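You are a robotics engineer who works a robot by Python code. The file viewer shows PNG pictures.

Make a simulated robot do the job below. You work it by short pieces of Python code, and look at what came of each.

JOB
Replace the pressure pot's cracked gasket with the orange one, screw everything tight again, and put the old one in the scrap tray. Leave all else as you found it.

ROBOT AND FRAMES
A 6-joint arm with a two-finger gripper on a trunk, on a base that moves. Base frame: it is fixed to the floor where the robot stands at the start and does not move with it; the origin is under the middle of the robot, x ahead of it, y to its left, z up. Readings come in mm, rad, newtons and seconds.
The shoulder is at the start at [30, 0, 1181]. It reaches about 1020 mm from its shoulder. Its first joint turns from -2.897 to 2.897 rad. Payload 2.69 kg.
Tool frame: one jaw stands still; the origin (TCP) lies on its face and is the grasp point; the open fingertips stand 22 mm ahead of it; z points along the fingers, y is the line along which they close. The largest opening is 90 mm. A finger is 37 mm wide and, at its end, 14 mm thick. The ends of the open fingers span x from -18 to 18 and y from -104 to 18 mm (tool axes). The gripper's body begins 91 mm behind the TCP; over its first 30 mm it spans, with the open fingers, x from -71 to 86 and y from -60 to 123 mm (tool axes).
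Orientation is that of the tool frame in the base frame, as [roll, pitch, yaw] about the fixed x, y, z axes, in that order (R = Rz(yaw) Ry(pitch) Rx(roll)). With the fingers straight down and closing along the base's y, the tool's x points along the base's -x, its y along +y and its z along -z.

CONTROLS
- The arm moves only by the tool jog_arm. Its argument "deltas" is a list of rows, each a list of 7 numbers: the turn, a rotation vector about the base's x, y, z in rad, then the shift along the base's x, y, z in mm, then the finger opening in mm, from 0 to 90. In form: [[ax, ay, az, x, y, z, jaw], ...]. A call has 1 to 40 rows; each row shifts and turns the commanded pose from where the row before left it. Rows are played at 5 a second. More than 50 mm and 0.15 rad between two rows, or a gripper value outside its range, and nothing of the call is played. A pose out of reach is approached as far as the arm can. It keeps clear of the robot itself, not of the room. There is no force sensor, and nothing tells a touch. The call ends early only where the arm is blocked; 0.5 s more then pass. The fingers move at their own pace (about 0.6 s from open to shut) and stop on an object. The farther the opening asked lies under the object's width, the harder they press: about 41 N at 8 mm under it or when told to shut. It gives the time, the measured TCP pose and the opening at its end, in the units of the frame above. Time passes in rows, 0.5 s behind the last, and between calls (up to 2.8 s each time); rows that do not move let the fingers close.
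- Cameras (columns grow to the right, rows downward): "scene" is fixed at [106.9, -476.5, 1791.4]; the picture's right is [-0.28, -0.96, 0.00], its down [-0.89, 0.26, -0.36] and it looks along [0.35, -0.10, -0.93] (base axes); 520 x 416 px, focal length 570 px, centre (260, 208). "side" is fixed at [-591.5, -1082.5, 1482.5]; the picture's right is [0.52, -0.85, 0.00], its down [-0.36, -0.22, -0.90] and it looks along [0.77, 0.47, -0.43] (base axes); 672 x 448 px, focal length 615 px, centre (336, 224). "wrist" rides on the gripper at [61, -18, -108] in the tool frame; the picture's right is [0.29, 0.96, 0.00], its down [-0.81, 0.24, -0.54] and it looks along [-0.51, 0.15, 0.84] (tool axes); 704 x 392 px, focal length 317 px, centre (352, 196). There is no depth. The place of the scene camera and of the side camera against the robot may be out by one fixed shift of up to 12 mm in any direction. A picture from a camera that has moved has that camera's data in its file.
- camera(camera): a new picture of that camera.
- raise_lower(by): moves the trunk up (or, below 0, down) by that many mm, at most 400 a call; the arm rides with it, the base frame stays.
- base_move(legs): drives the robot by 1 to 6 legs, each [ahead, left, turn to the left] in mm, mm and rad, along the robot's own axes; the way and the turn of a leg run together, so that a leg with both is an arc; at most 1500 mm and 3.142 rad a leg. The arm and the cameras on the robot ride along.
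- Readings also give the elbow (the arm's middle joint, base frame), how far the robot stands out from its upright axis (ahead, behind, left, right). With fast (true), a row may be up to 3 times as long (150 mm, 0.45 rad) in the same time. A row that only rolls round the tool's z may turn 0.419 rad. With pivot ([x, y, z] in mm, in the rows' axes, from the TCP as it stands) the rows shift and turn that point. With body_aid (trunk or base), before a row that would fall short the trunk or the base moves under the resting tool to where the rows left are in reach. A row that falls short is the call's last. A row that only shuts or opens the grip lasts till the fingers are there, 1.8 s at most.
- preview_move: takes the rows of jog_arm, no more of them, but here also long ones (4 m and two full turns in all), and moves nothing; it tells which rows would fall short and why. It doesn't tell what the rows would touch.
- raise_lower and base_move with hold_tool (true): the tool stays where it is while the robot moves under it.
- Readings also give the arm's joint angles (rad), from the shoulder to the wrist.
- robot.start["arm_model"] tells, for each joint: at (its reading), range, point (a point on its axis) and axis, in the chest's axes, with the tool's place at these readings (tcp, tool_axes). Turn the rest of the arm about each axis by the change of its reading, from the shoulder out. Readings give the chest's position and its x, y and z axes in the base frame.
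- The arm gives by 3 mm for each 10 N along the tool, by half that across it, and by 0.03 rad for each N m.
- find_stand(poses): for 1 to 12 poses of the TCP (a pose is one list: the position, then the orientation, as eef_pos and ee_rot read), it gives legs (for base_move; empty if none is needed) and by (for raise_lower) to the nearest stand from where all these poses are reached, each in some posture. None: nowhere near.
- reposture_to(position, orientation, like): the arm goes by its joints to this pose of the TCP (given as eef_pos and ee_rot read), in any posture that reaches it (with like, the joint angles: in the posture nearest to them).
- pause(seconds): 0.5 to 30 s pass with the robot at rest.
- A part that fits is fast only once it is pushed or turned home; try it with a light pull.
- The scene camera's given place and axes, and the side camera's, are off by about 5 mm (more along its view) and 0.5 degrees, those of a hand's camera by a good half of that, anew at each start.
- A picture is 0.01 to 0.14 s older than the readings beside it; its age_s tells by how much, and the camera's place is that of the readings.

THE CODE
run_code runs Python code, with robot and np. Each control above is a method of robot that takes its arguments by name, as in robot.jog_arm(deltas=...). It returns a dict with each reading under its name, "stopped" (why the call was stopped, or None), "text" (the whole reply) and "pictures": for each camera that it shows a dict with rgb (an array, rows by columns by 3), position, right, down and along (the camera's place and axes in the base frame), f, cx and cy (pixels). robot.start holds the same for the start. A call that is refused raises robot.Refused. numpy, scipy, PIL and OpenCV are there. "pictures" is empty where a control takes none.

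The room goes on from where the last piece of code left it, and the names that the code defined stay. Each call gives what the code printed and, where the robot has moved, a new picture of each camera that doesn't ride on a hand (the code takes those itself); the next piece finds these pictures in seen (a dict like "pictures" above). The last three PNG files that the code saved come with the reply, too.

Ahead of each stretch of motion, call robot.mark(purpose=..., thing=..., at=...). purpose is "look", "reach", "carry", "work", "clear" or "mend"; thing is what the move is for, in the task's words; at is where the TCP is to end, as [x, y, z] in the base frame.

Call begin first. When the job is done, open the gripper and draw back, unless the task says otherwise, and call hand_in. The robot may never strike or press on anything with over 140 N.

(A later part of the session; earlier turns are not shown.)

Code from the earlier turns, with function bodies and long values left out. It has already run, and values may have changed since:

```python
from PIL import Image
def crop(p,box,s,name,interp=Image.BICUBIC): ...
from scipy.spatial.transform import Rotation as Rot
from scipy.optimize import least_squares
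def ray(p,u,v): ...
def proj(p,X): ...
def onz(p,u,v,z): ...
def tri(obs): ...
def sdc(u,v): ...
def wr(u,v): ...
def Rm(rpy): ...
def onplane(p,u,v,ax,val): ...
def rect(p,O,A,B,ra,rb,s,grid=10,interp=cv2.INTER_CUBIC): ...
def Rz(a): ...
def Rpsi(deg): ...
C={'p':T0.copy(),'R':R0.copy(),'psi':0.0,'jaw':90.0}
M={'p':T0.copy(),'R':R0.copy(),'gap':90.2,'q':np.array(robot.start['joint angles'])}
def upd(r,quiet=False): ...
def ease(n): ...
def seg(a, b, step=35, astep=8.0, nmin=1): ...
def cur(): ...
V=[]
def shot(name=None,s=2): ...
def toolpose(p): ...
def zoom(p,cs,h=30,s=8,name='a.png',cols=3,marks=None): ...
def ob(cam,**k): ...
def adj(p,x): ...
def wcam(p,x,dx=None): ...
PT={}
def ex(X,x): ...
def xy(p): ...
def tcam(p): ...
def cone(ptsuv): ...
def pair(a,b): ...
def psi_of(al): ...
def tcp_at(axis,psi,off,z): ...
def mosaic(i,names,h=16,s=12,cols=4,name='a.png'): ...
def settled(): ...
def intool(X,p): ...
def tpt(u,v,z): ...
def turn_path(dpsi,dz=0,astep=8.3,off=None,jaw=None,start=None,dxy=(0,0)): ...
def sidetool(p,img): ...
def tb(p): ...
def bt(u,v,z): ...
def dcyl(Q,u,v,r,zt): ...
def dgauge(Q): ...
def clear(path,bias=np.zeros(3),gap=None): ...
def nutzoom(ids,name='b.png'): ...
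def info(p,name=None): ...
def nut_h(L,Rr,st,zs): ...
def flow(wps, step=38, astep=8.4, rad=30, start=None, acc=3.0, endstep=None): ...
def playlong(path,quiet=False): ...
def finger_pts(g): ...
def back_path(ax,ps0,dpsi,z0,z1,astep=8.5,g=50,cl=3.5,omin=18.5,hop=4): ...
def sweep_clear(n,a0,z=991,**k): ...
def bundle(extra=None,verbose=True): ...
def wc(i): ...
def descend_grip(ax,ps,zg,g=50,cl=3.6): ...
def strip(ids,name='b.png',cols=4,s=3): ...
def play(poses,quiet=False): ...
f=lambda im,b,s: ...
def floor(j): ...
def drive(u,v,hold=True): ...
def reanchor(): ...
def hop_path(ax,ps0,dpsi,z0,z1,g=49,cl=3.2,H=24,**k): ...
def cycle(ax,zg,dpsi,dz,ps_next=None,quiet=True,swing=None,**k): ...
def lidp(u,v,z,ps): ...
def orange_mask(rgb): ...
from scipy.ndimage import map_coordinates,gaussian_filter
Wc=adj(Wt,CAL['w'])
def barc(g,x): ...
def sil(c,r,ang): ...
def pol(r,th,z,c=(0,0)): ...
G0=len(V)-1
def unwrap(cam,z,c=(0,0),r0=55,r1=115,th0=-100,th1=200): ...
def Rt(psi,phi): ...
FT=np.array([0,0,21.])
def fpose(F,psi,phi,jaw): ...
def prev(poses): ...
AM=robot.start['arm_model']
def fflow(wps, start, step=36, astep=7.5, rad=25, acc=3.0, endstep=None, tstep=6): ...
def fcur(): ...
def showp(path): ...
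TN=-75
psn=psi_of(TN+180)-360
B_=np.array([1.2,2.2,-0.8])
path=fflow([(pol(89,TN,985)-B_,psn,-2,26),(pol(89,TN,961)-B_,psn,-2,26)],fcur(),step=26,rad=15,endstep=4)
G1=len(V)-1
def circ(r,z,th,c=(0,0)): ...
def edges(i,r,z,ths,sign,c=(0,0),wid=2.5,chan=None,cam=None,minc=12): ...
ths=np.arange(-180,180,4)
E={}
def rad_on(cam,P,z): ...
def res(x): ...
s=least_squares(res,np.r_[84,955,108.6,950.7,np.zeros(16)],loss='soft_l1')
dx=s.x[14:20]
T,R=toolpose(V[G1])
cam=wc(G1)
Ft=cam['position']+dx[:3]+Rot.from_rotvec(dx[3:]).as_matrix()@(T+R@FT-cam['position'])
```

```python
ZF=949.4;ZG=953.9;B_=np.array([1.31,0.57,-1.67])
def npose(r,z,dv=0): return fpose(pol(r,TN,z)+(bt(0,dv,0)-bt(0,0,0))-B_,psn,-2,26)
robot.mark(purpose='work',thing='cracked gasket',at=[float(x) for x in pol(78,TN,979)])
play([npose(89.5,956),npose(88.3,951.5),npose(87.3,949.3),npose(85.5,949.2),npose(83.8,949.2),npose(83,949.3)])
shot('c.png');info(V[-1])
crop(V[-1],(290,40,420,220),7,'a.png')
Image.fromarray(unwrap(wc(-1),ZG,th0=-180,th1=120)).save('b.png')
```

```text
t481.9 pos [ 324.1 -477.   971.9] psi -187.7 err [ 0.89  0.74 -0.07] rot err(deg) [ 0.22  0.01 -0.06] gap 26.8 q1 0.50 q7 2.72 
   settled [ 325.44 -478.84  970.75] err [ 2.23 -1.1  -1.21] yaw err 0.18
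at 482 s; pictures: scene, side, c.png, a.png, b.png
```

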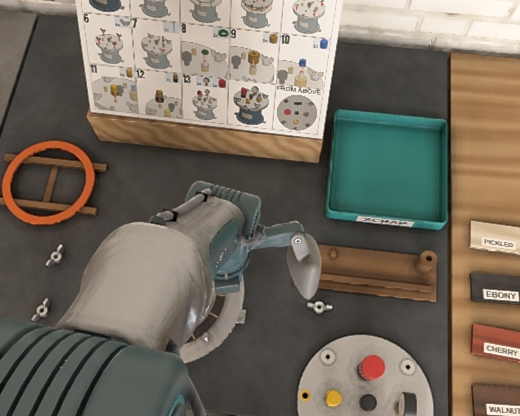

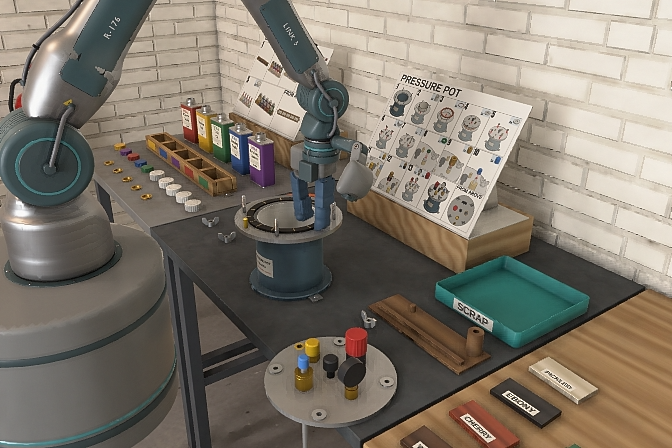

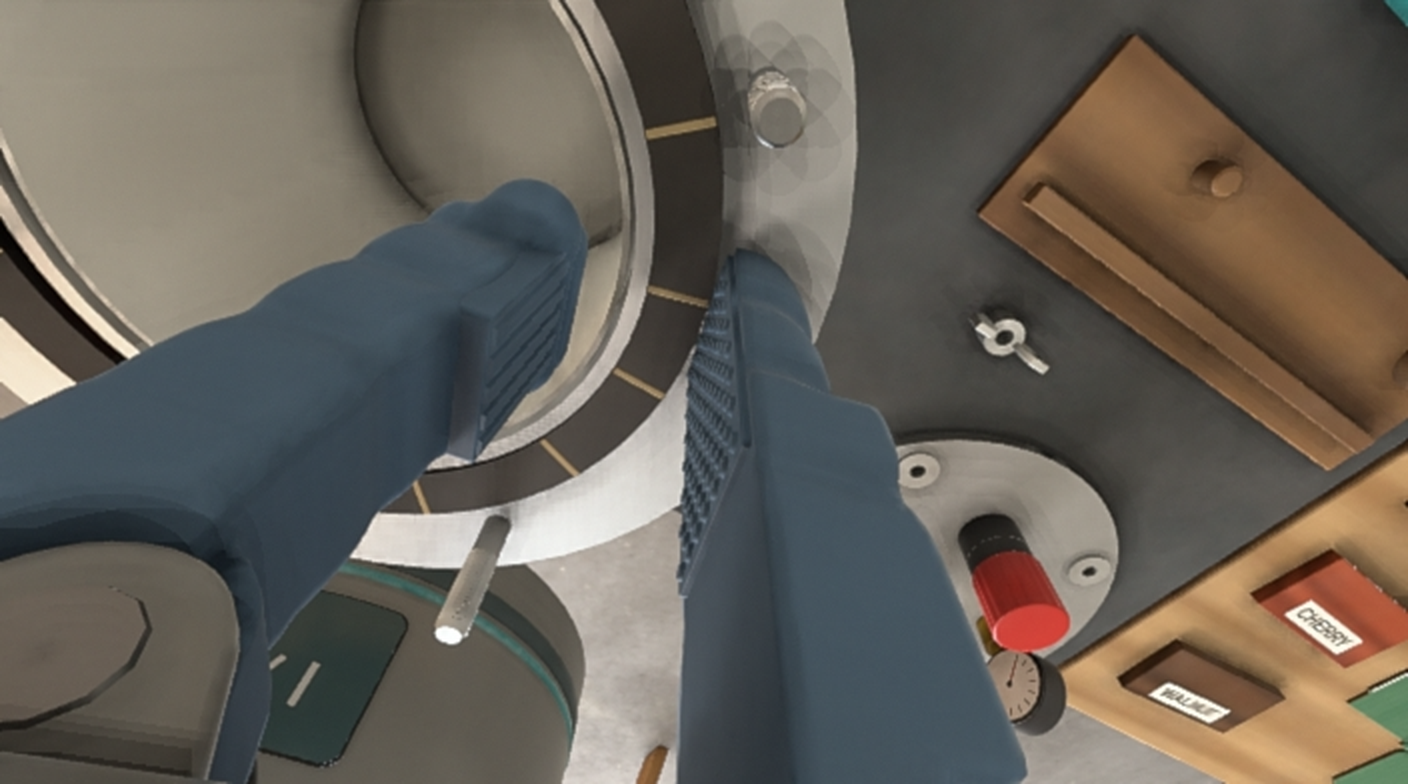

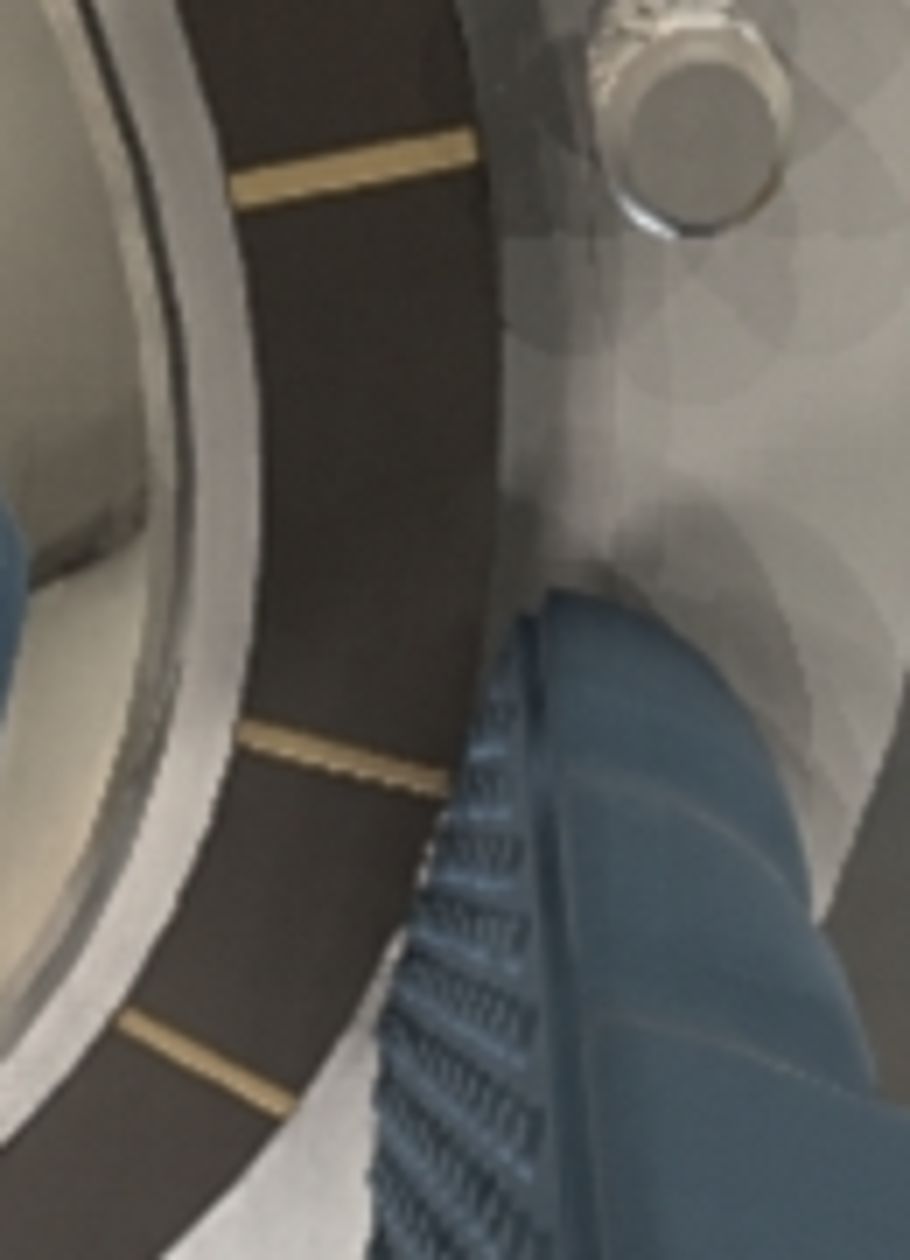

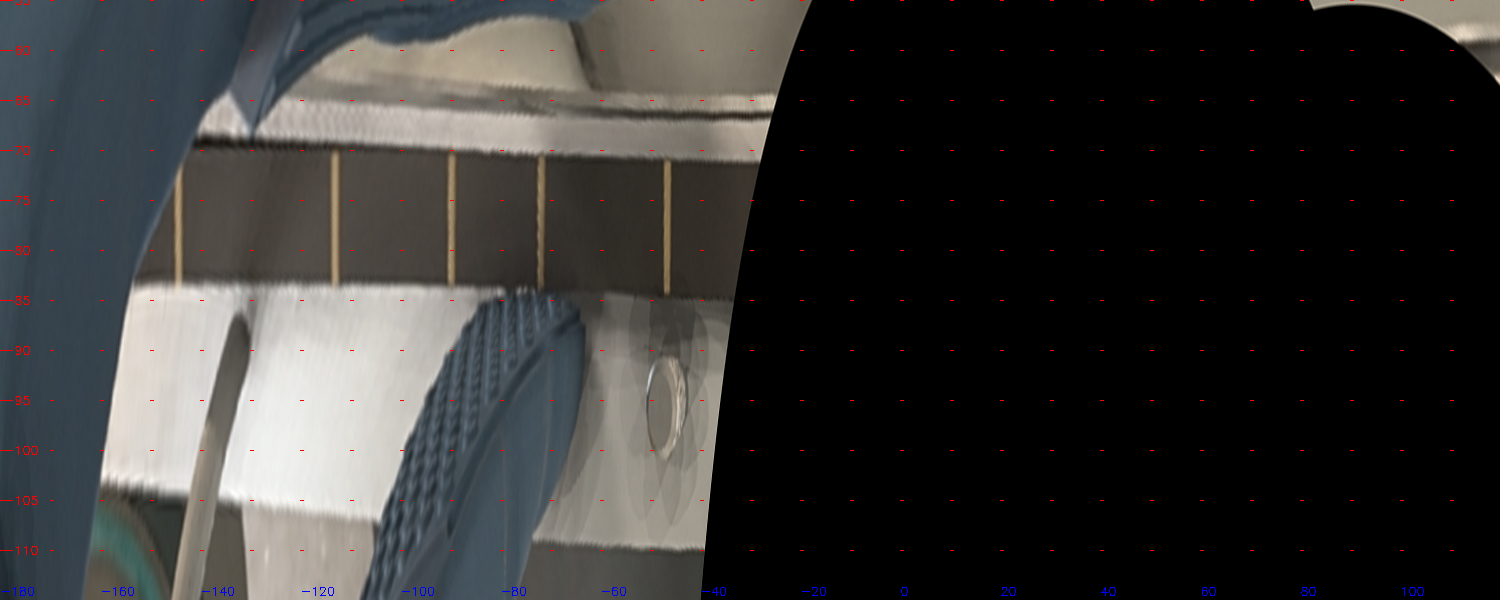

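```python
def studtop(i,n,guess=None,cam=None):
    # fit the flat tip's outline (r=3) round the predicted place
    cam=cam or wc(i);g=gaussian_filter(cam['rgb'].astype(float).mean(2),0.5)
    a=np.linspace(0,2*np.pi,40,endpoint=False);best=None
    ring=lambda r:proj(cam,PT[n]+r*np.stack([np.cos(a),np.sin(a),0*a],1))
    c0=proj(cam,PT[n]);Pi,Po=ring(2.65),ring(3.35)
    o=np.zeros(2) if guess is None else np.asarray(guess)-c0;w_=7 if guess is None else 2
    for du in np.arange(-w_,w_,0.2):
        for dv in np.arange(-w_,w_,0.2):
            d=o+[du,dv]
            sc=np.sqrt(np.abs(map_coordinates(g,(Pi+d-.5)[:,::-1].T,order=1)-map_coordinates(g,(Po+d-.5)[:,::-1].T,order=1))).mean()
            if best is None or sc>best[0]: best=(sc,c0+d)
    return best[1]
def fitview(i,studs,skip=(),verbose=True):
    cam0=wc(i);ths=[t for t in np.arange(-180,180,3) if all(abs((t-a+180)%360-180)>7 for a in skip)]
    fl=edges(i,110,ZF,ths,-1,wid=3.5);pts={n:studtop(i,n,g) for n,g in studs.items()}
    def res(x):
        cam=adj(cam0,x);o=list((np.linalg.norm(rad_on(cam,fl,ZF),axis=1)-109.9)/0.25)
        for n,p in pts.items(): o+=list((proj(cam,PT[n])-p)/0.4)
        return np.array(o+list(x/np.r_[[0.9]*3,[0.002]*3]))
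    s=least_squares(res,np.zeros(6),loss='soft_l1');dx=s.x;T,R=toolpose(V[i]);Rr=Rot.from_rotvec(dx[3:]).as_matrix()
    Tt=cam0['position']+dx[:3]+Rr@(T-cam0['position']);Rt_=Rr@R;Ft=Tt+Rt_@FT
    V[i]['fit']=adj(cam0,dx);V[i]['Tt']=Tt;V[i]['Rt']=Rt_
    if verbose: print('n',len(fl),pts,'rms %.2f'%np.sqrt((s.fun**2).mean()),'dx',dx[:3],np.degrees(dx[3:]),'\n tip',tb(Ft),'r %.2f'%np.hypot(*tb(Ft)[:2]),'bias',Ft-fcur()[0])
    return V[i]['fit']
cam=fitview(-1,{'sFR':(225.5,317),'sBR':(388.5,60.5)},skip=(-139,-75))
print(onplane(Wc,*proj(Wc,[0,0,21]),1,0))
Image.fromarray(unwrap(cam,ZG,th0=-180,th1=120)).save('b.png')
Image.fromarray(rect(cam,V[-1]['Tt'],V[-1]['Rt'][:,0],V[-1]['Rt'][:,2],(-25,25),(-30,30),14,grid=5)).save('a.png')
```

```text
n 22 {'sFR': array([224.3, 317.8]), 'sBR': array([390.3,  62.1])} rms 0.52 dx [-0.14  0.61  0.67] [ 0.01 -0.    0.04] 
 tip [ 22.55 -80.89 950.44] r 83.98 bias [ 2.03 -0.46 -0.54]
[-0.04  0.   21.07]
at 482 s; pictures: b.png, a.png
```

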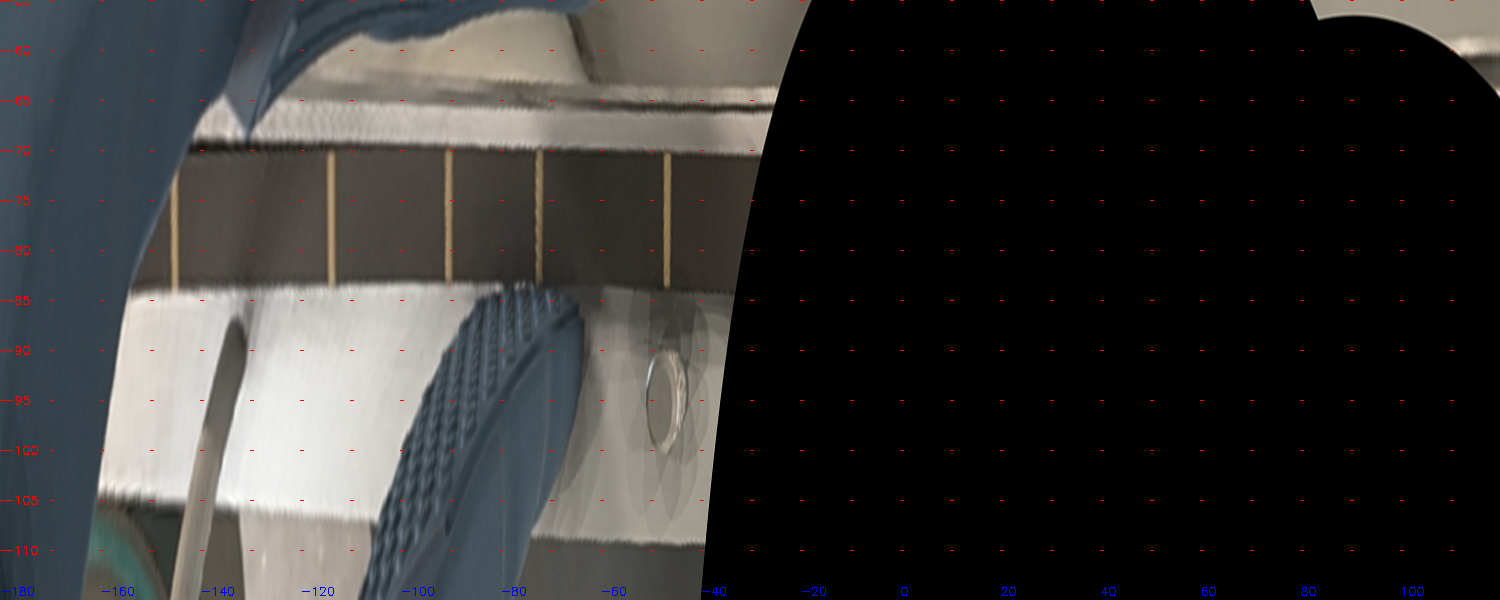

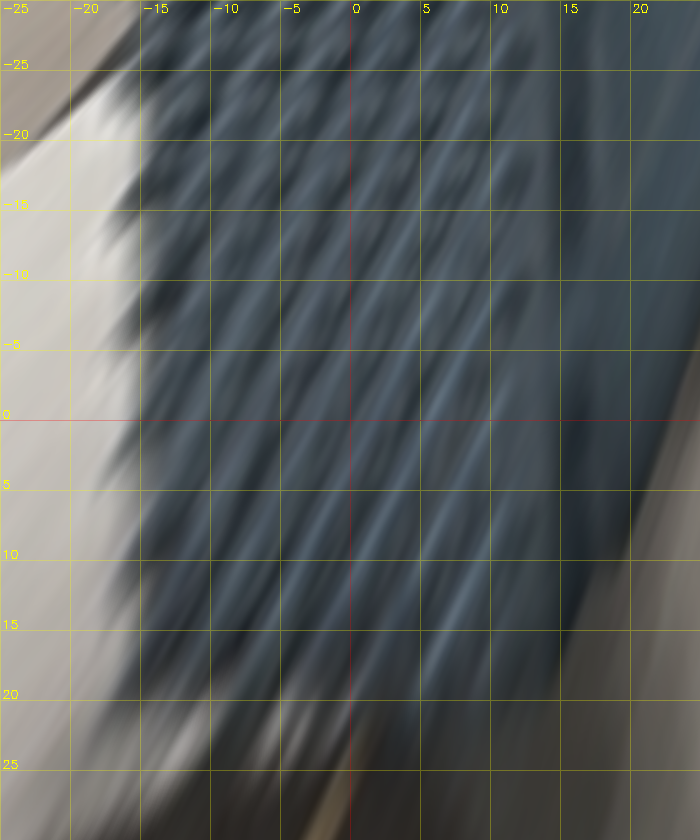

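```python
play([npose(82.2,950.0),npose(81.9,951.2),npose(81.8,952.6),npose(81.7,954.0),npose(81.6,955.4)])
shot('c.png');info(V[-1])
cam=fitview(-1,{'sFR':None,'sBR':None},skip=(-139,-75))
Image.fromarray(np.hstack([f(V[-2]['rgb'],(290,40,420,220),7),f(V[-1]['rgb'],(290,40,420,220),7)])).save('a.png')
Image.fromarray(unwrap(cam,ZG,th0=-180,th1=120)).save('b.png')
```

```text
t483.1 pos [ 323.7 -477.2  976.4] psi -187.7 err [ 0.29 -0.86 -1.67] rot err(deg) [-0.01  0.04 -0.06] gap 26.8 q1 0.50 q7 2.74 
   settled [ 325.75 -478.51  975.46] err [ 2.34 -2.17 -2.61] yaw err 0.10 
n 23 {'sFR': array([228.08, 312.08]), 'sBR': array([391.34,  60.54])} rms 0.53 dx [-0.3   0.91 -0.13] [-0.04  0.    0.11] 
 tip [ 22.6  -80.51 954.35] r 83.62 bias [ 2.03 -1.53 -2.73]
at 483 s; pictures: scene, side, c.png, a.png, b.png
```

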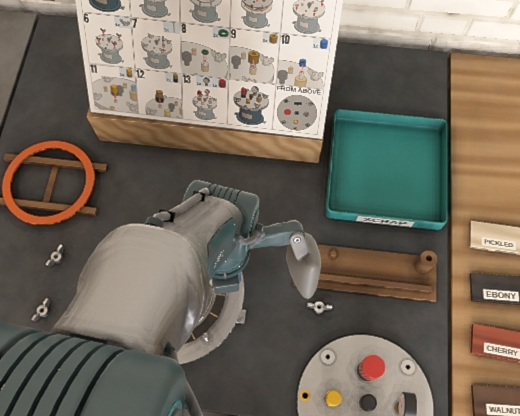

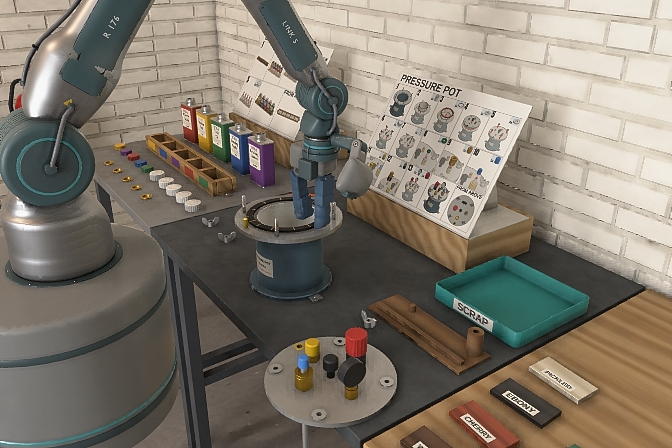

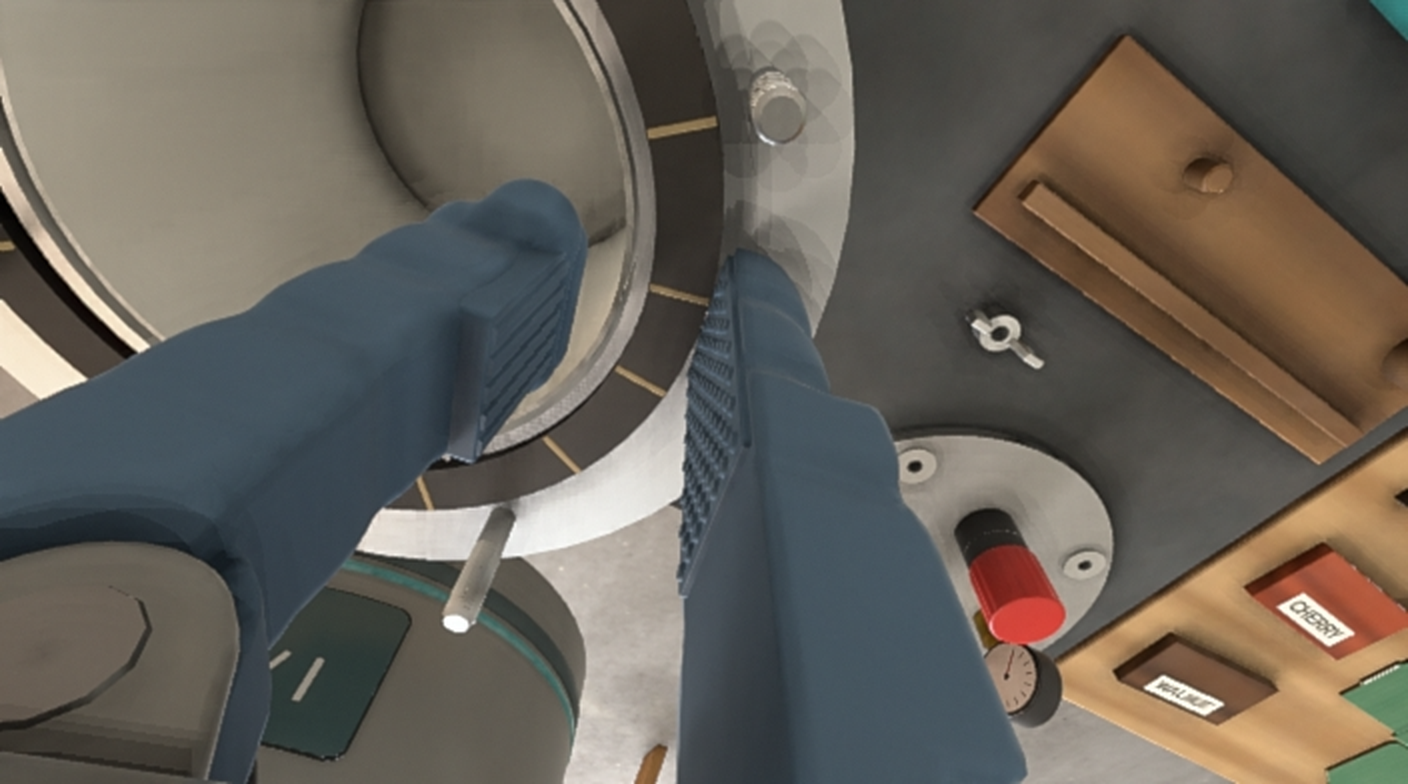

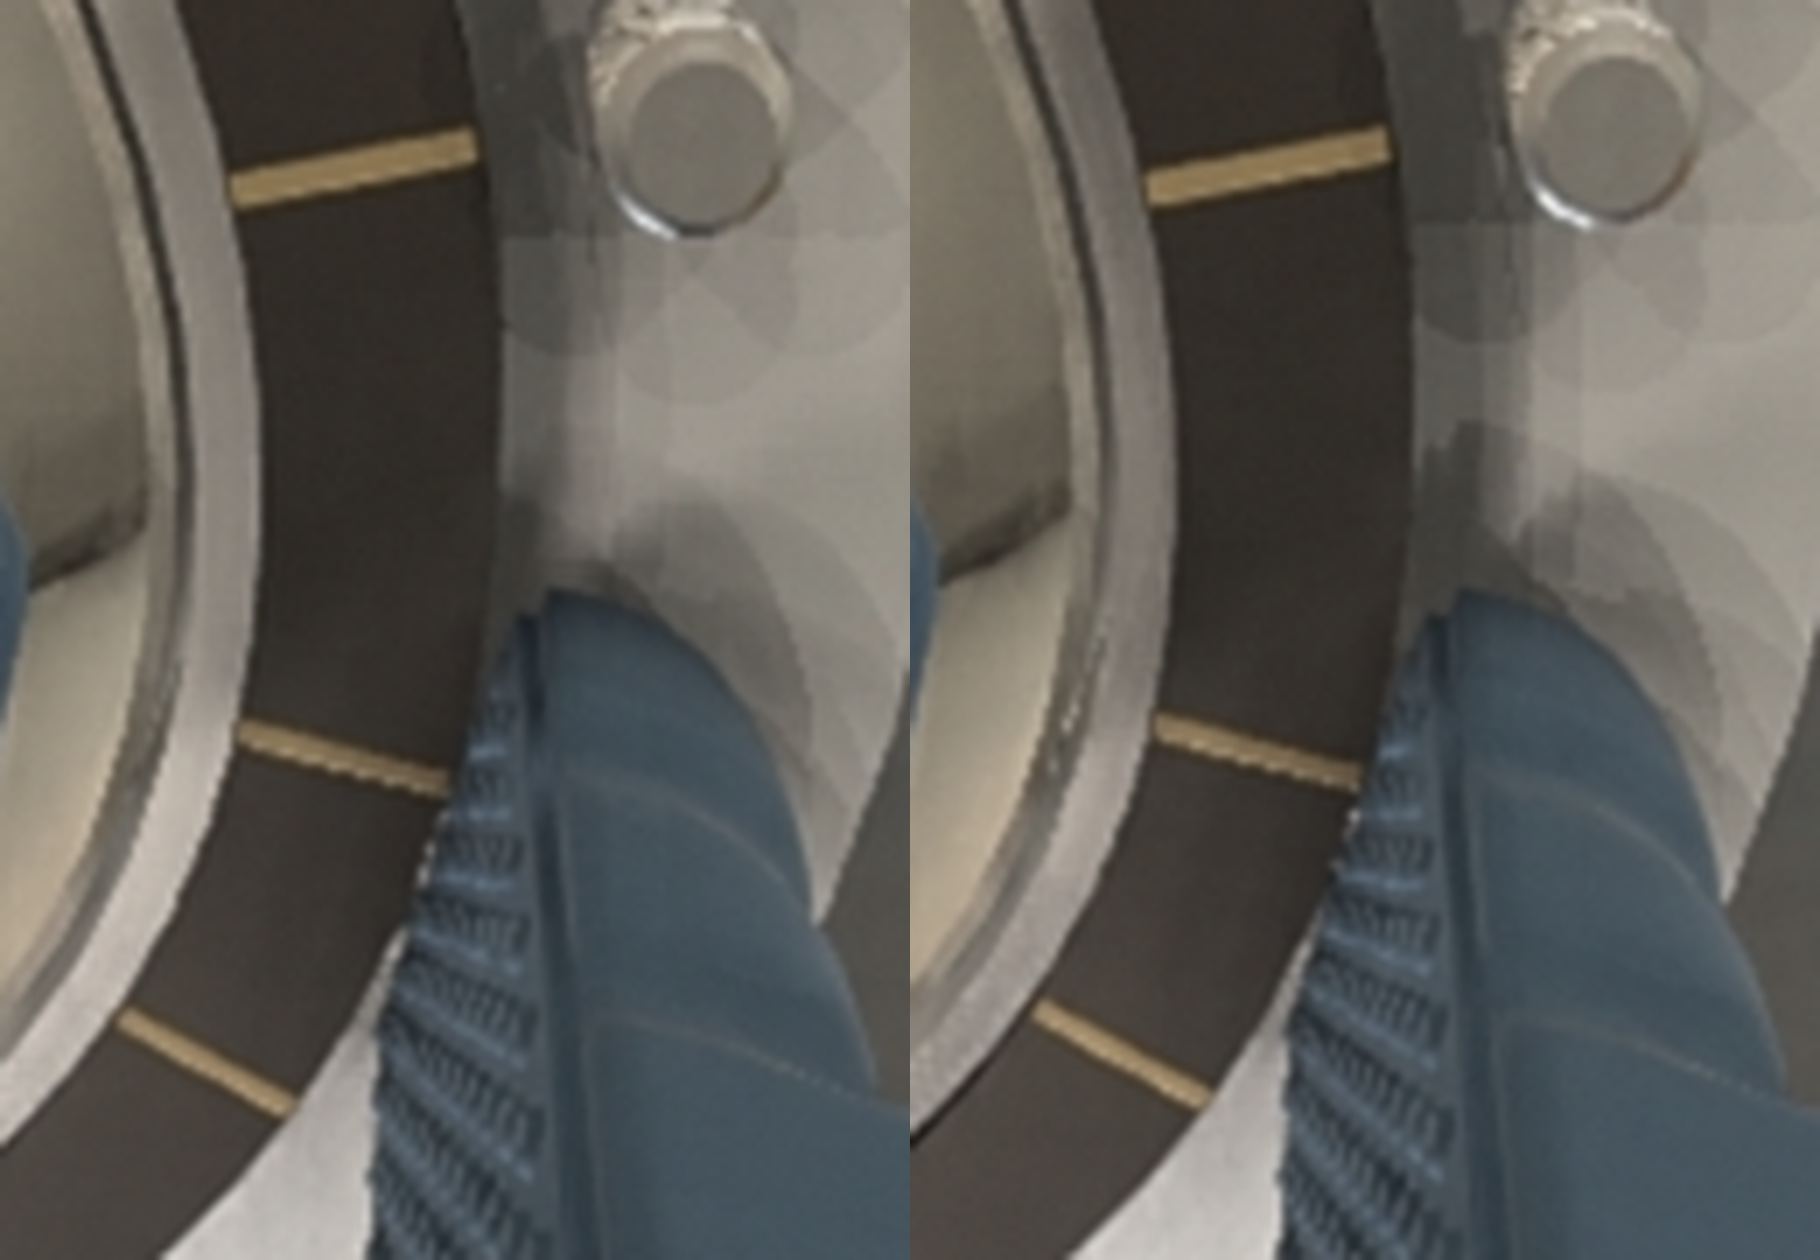

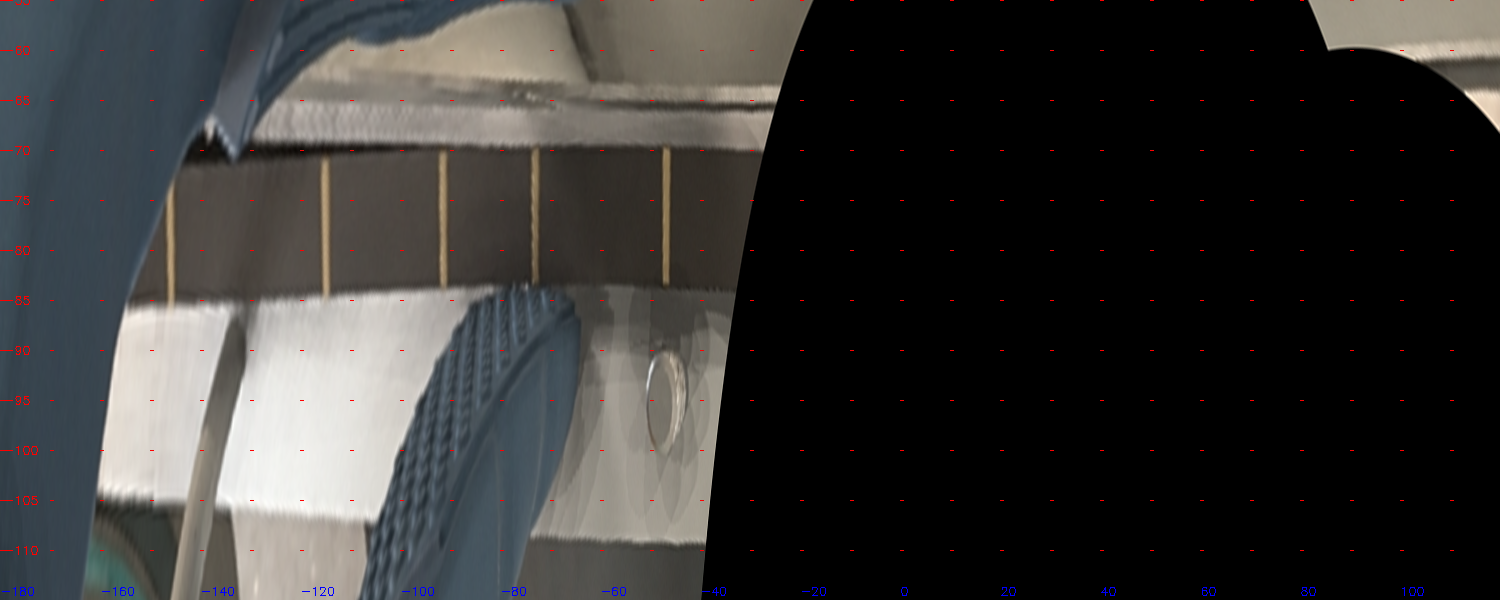

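```python
play([npose(81.5,956.7),npose(81.3,958.0),npose(81.0,959.2),npose(80.6,960.2)])
shot('c.png');info(V[-1])
cam=fitview(-1,{'sFR':None,'sBR':None},skip=(-139,-75))
Image.fromarray(np.hstack([f(V[-2]['rgb'],(290,40,420,220),7),f(V[-1]['rgb'],(290,40,420,220),7)])).save('a.png')
Image.fromarray(unwrap(cam,ZG,th0=-180,th1=120)).save('b.png')
```

```text
t484.4 pos [ 325.4 -474.   983.1] psi -187.7 err [1.89 1.34 0.23] rot err(deg) [0.05 0.03 0.17] gap 26.8 q1 0.49 q7 2.74 
   settled [ 327.31 -473.89  982.65] err [ 3.8   1.45 -0.22] yaw err 0.07 
n 26 {'sFR': array([239.6 , 304.02]), 'sBR': array([398.88,  65.47])} rms 0.58 dx [ 0.02 -0.26 -0.58] [-0.03  0.01  0.23] 
 tip [ 23.03 -76.63 961.1 ] r 80.02 bias [ 3.82  0.88 -0.78]
at 484 s; pictures: scene, side, c.png, a.png, b.png
```

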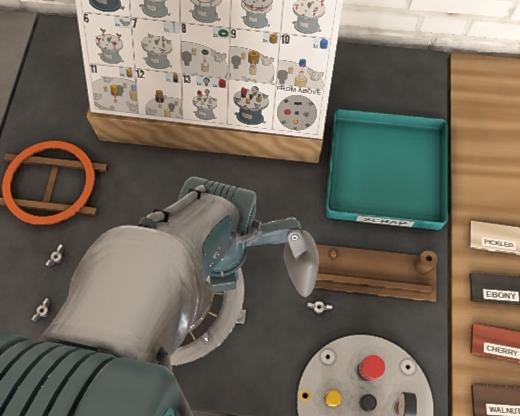

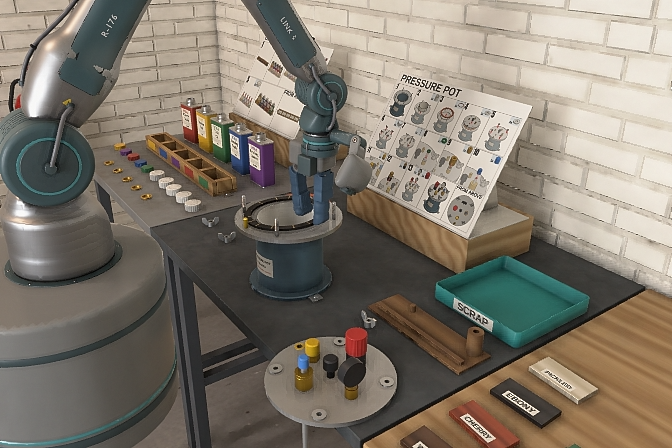

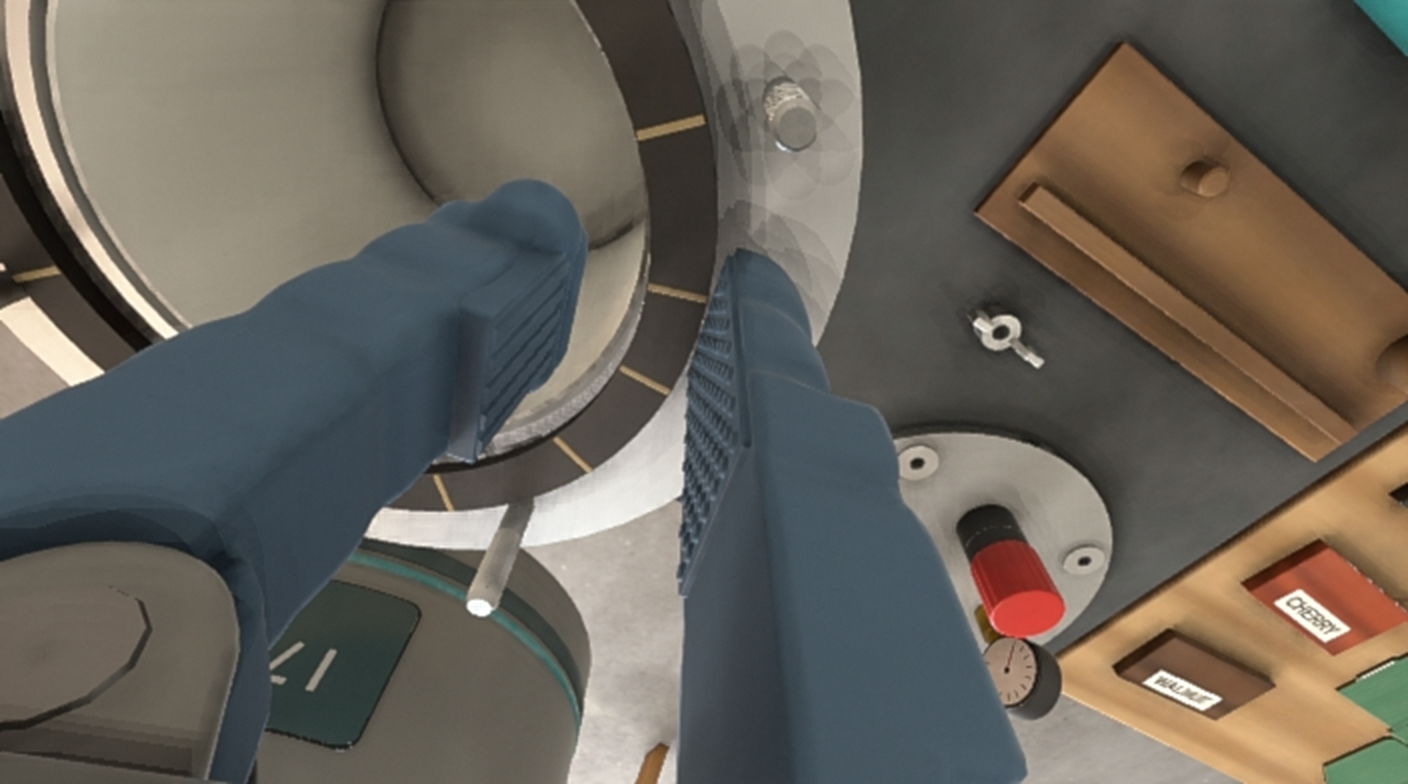

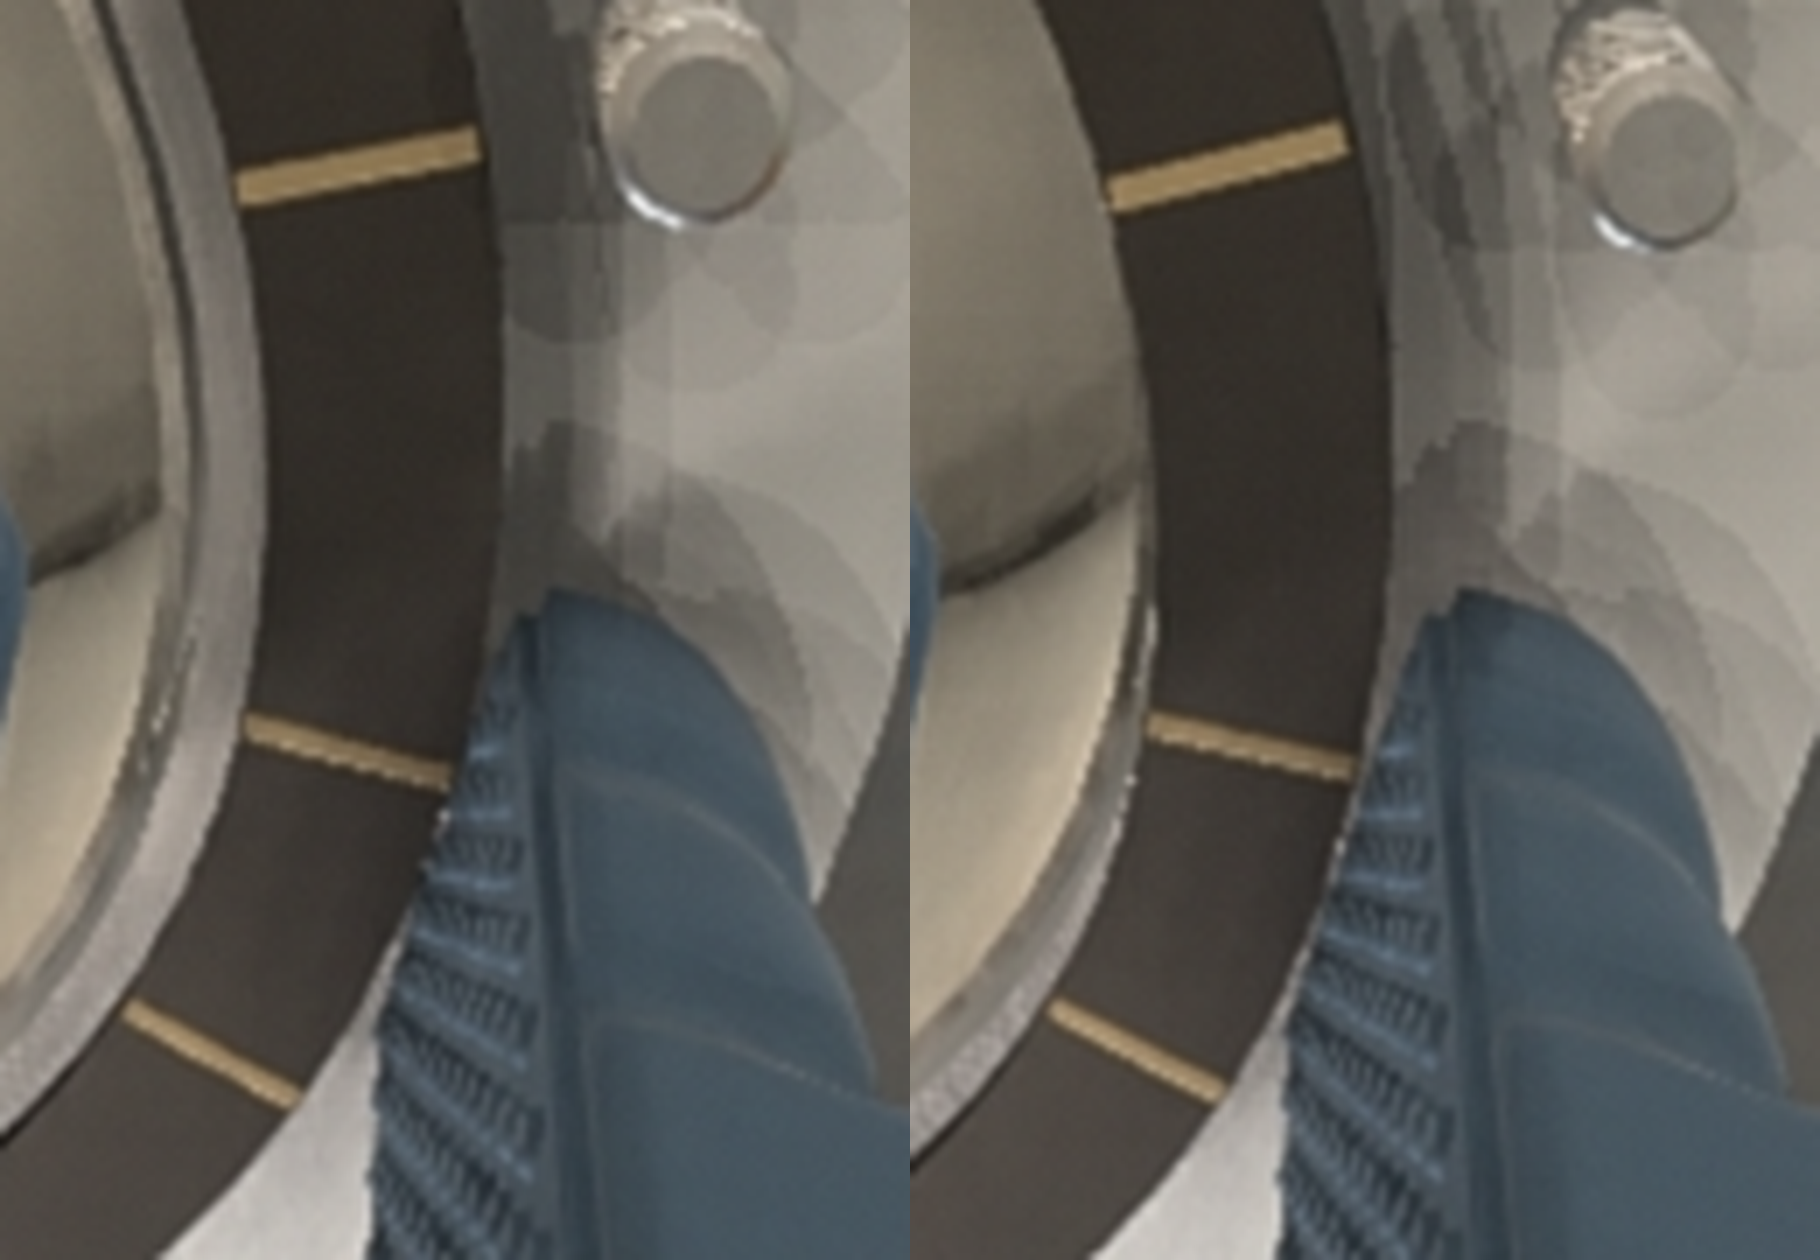

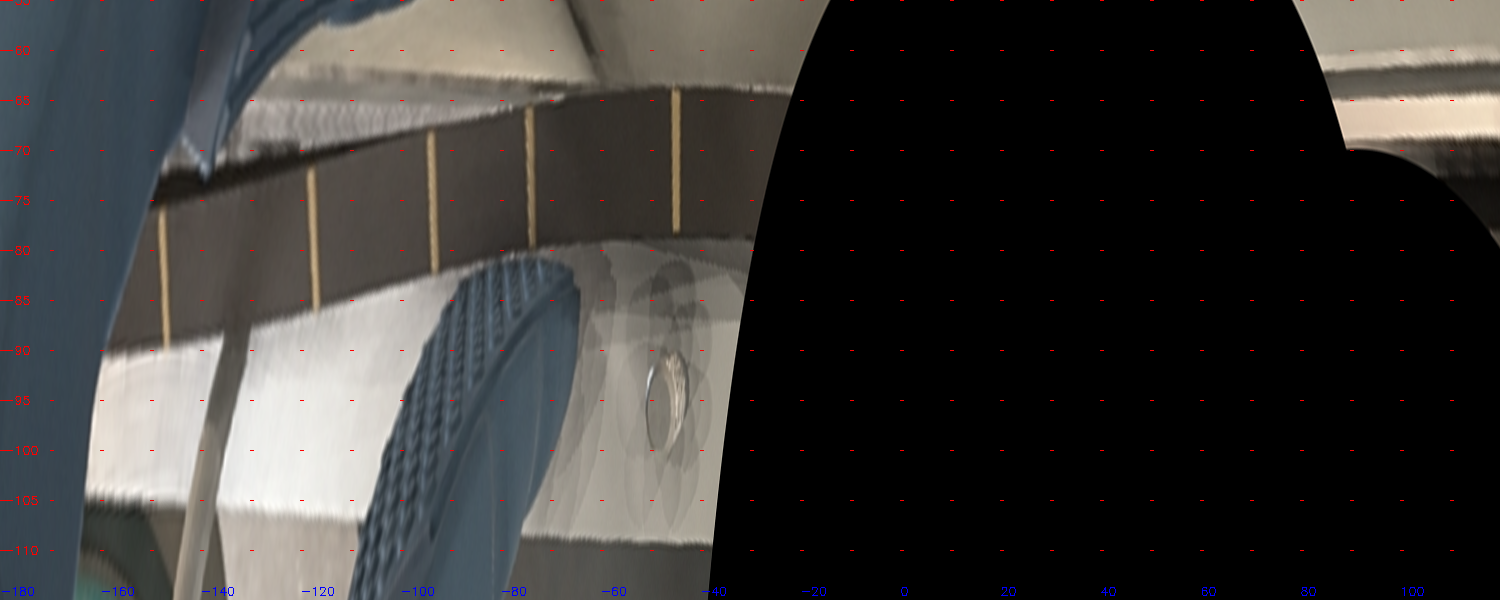

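```python
from scipy import ndimage as ndi
def cracks(i):
    im=V[i]['rgb'].astype(float);y=(im[...,0]+im[...,1])/2-im[...,2]
    med=ndi.median_filter(im.mean(2),11)
    m=(y>25)&(med<85)&(im.mean(2)>med+30)
    lab,n=ndi.label(m,np.ones((3,3)));out=[]
    for k in range(1,n+1):
        ys,xs=np.nonzero(lab==k)
        if 25<len(xs)<260:
            mm=ndi.binary_dilation(lab==k);ys,xs=np.nonzero(mm);w_=np.clip(y[ys,xs]-10,0,None)
            P=np.c_[xs+.5,ys+.5];c=(P*w_[:,None]).sum(0)/w_.sum();cv=((P-c).T*w_)@(P-c)/w_.sum();ev,evec=np.linalg.eigh(cv)
            if ev[1]>12*ev[0]: out.append((c,np.sqrt(12*ev[1]),evec[:,1]))
    return out
for i in (G0,G1,G1+1,G1+2,G1+3):
    cam=V[i].get('fit') or wc(i)
    print(i,[(np.round(c,1),round(L,1),round(np.degrees(np.arctan2(*tb(onz(cam,*c,ZG))[1::-1])),1),round(np.hypot(*tb(onz(cam,*c,ZG))[:2]),1)) for c,L,e in cracks(i)])
sd=robot.camera(camera='side')['pictures']['side'];crop(sd,(225,170,355,255),11,'b.png')
crop(V[-1],(0,0,150,220),6,'a.png')
```

```text
96 [(array([444.3,  13.2]), np.float64(26.7), np.float64(99.0), np.float64(76.4)), (array([524.5,  12.8]), np.float64(28.2), np.float64(70.2), np.float64(76.3)), (array([570.3,  37.1]), np.float64(32.1), np.float64(49.7), np.float64(77.5)), (array([366.7,  60.3]), np.float64(25.8), np.float64(130.7), np.float64(76.8)), (array([591.5,  69.6]), np.float64(29.3), np.float64(33.1), np.float64(77.7)), (array([334.1, 117.6]), np.float64(21.7), np.float64(156.8), np.float64(76.7)), (array([597.9, 117.1]), np.float64(24.0), np.float64(12.0), np.float64(77.9)), (array([329.5, 157. ]), np.float64(19.1), np.float64(175.1), np.float64(76.6)), (array([576.5, 178. ]), np.float64(18.5), np.float64(-16.8), np.float64(78.5)), (array([335., 190.]), np.float64(16.0), np.float64(-167.5),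 np.float64(77.8))]
97 [(array([329.3,  56. ]), np.float64(32.3), np.float64(-48.2), np.float64(78.5)), (array([329.5, 136.5]), np.float64(26.9), np.float64(-73.0), np.float64(78.7)), (array([311.5, 178.5]), np.float64(23.8), np.float64(-90.4), np.float64(78.7)), (array([273.6, 213.9]), np.float64(19.8), np.float64(-113.0), np.float64(78.0))]
98 [(array([341.,  64.]), np.float64(33.0), np.float64(-46.7), np.float64(77.2)), (array([337.4, 148. ]), np.float64(25.8), np.float64(-72.2), np.float64(75.9)), (array([318.8, 191.5]), np.float64(25.1), np.float64(-90.4), np.float64(76.1)), (array([278.4, 227.7]), np.float64(20.5), np.float64(-113.9), np.float64(75.8))]
99 [(array([341.6,  63.8]), np.float64(32.8), np.float64(-46.9), np.float64(76.8)), (array([337.8, 147.1]), np.float64(25.9), np.float64(-73.1), np.float64(75.7)), (array([319.4, 190.2]), np.float64(25.4), np.float64(-91.5), np.float64(76.4)), (array([279.8, 226.3]), np.float64(20.9), np.float64(-115.0), np.float64(76.8)), (array([212.1, 246.1]), np.float64(13.7), np.float64(-146.0), np.float64(78.9))]
100 [(array([336.1,  63.6]), np.float64(32.2), np.float64(-44.9), np.float64(71.4)), (array([ 19.6, 136.9]), np.float64(21.0), np.float64(134.1), np.float64(84.2)), (array([337.4, 146.4]), np.float64(27.3), np.float64(-73.9), np.float64(72.1)), (array([321.7, 189.8]), np.float64(24.4), np.float64(-93.5), np.float64(74.7)), (array([285.3, 226.5]), np.float64(21.5), np.float64(-117.4), np.float64(78.0)), (array([221. , 245.1]), np.float64(16.6), np.float64(-147.3), np.float64(81.7))]
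at 484 s; pictures: b.png, a.png
```

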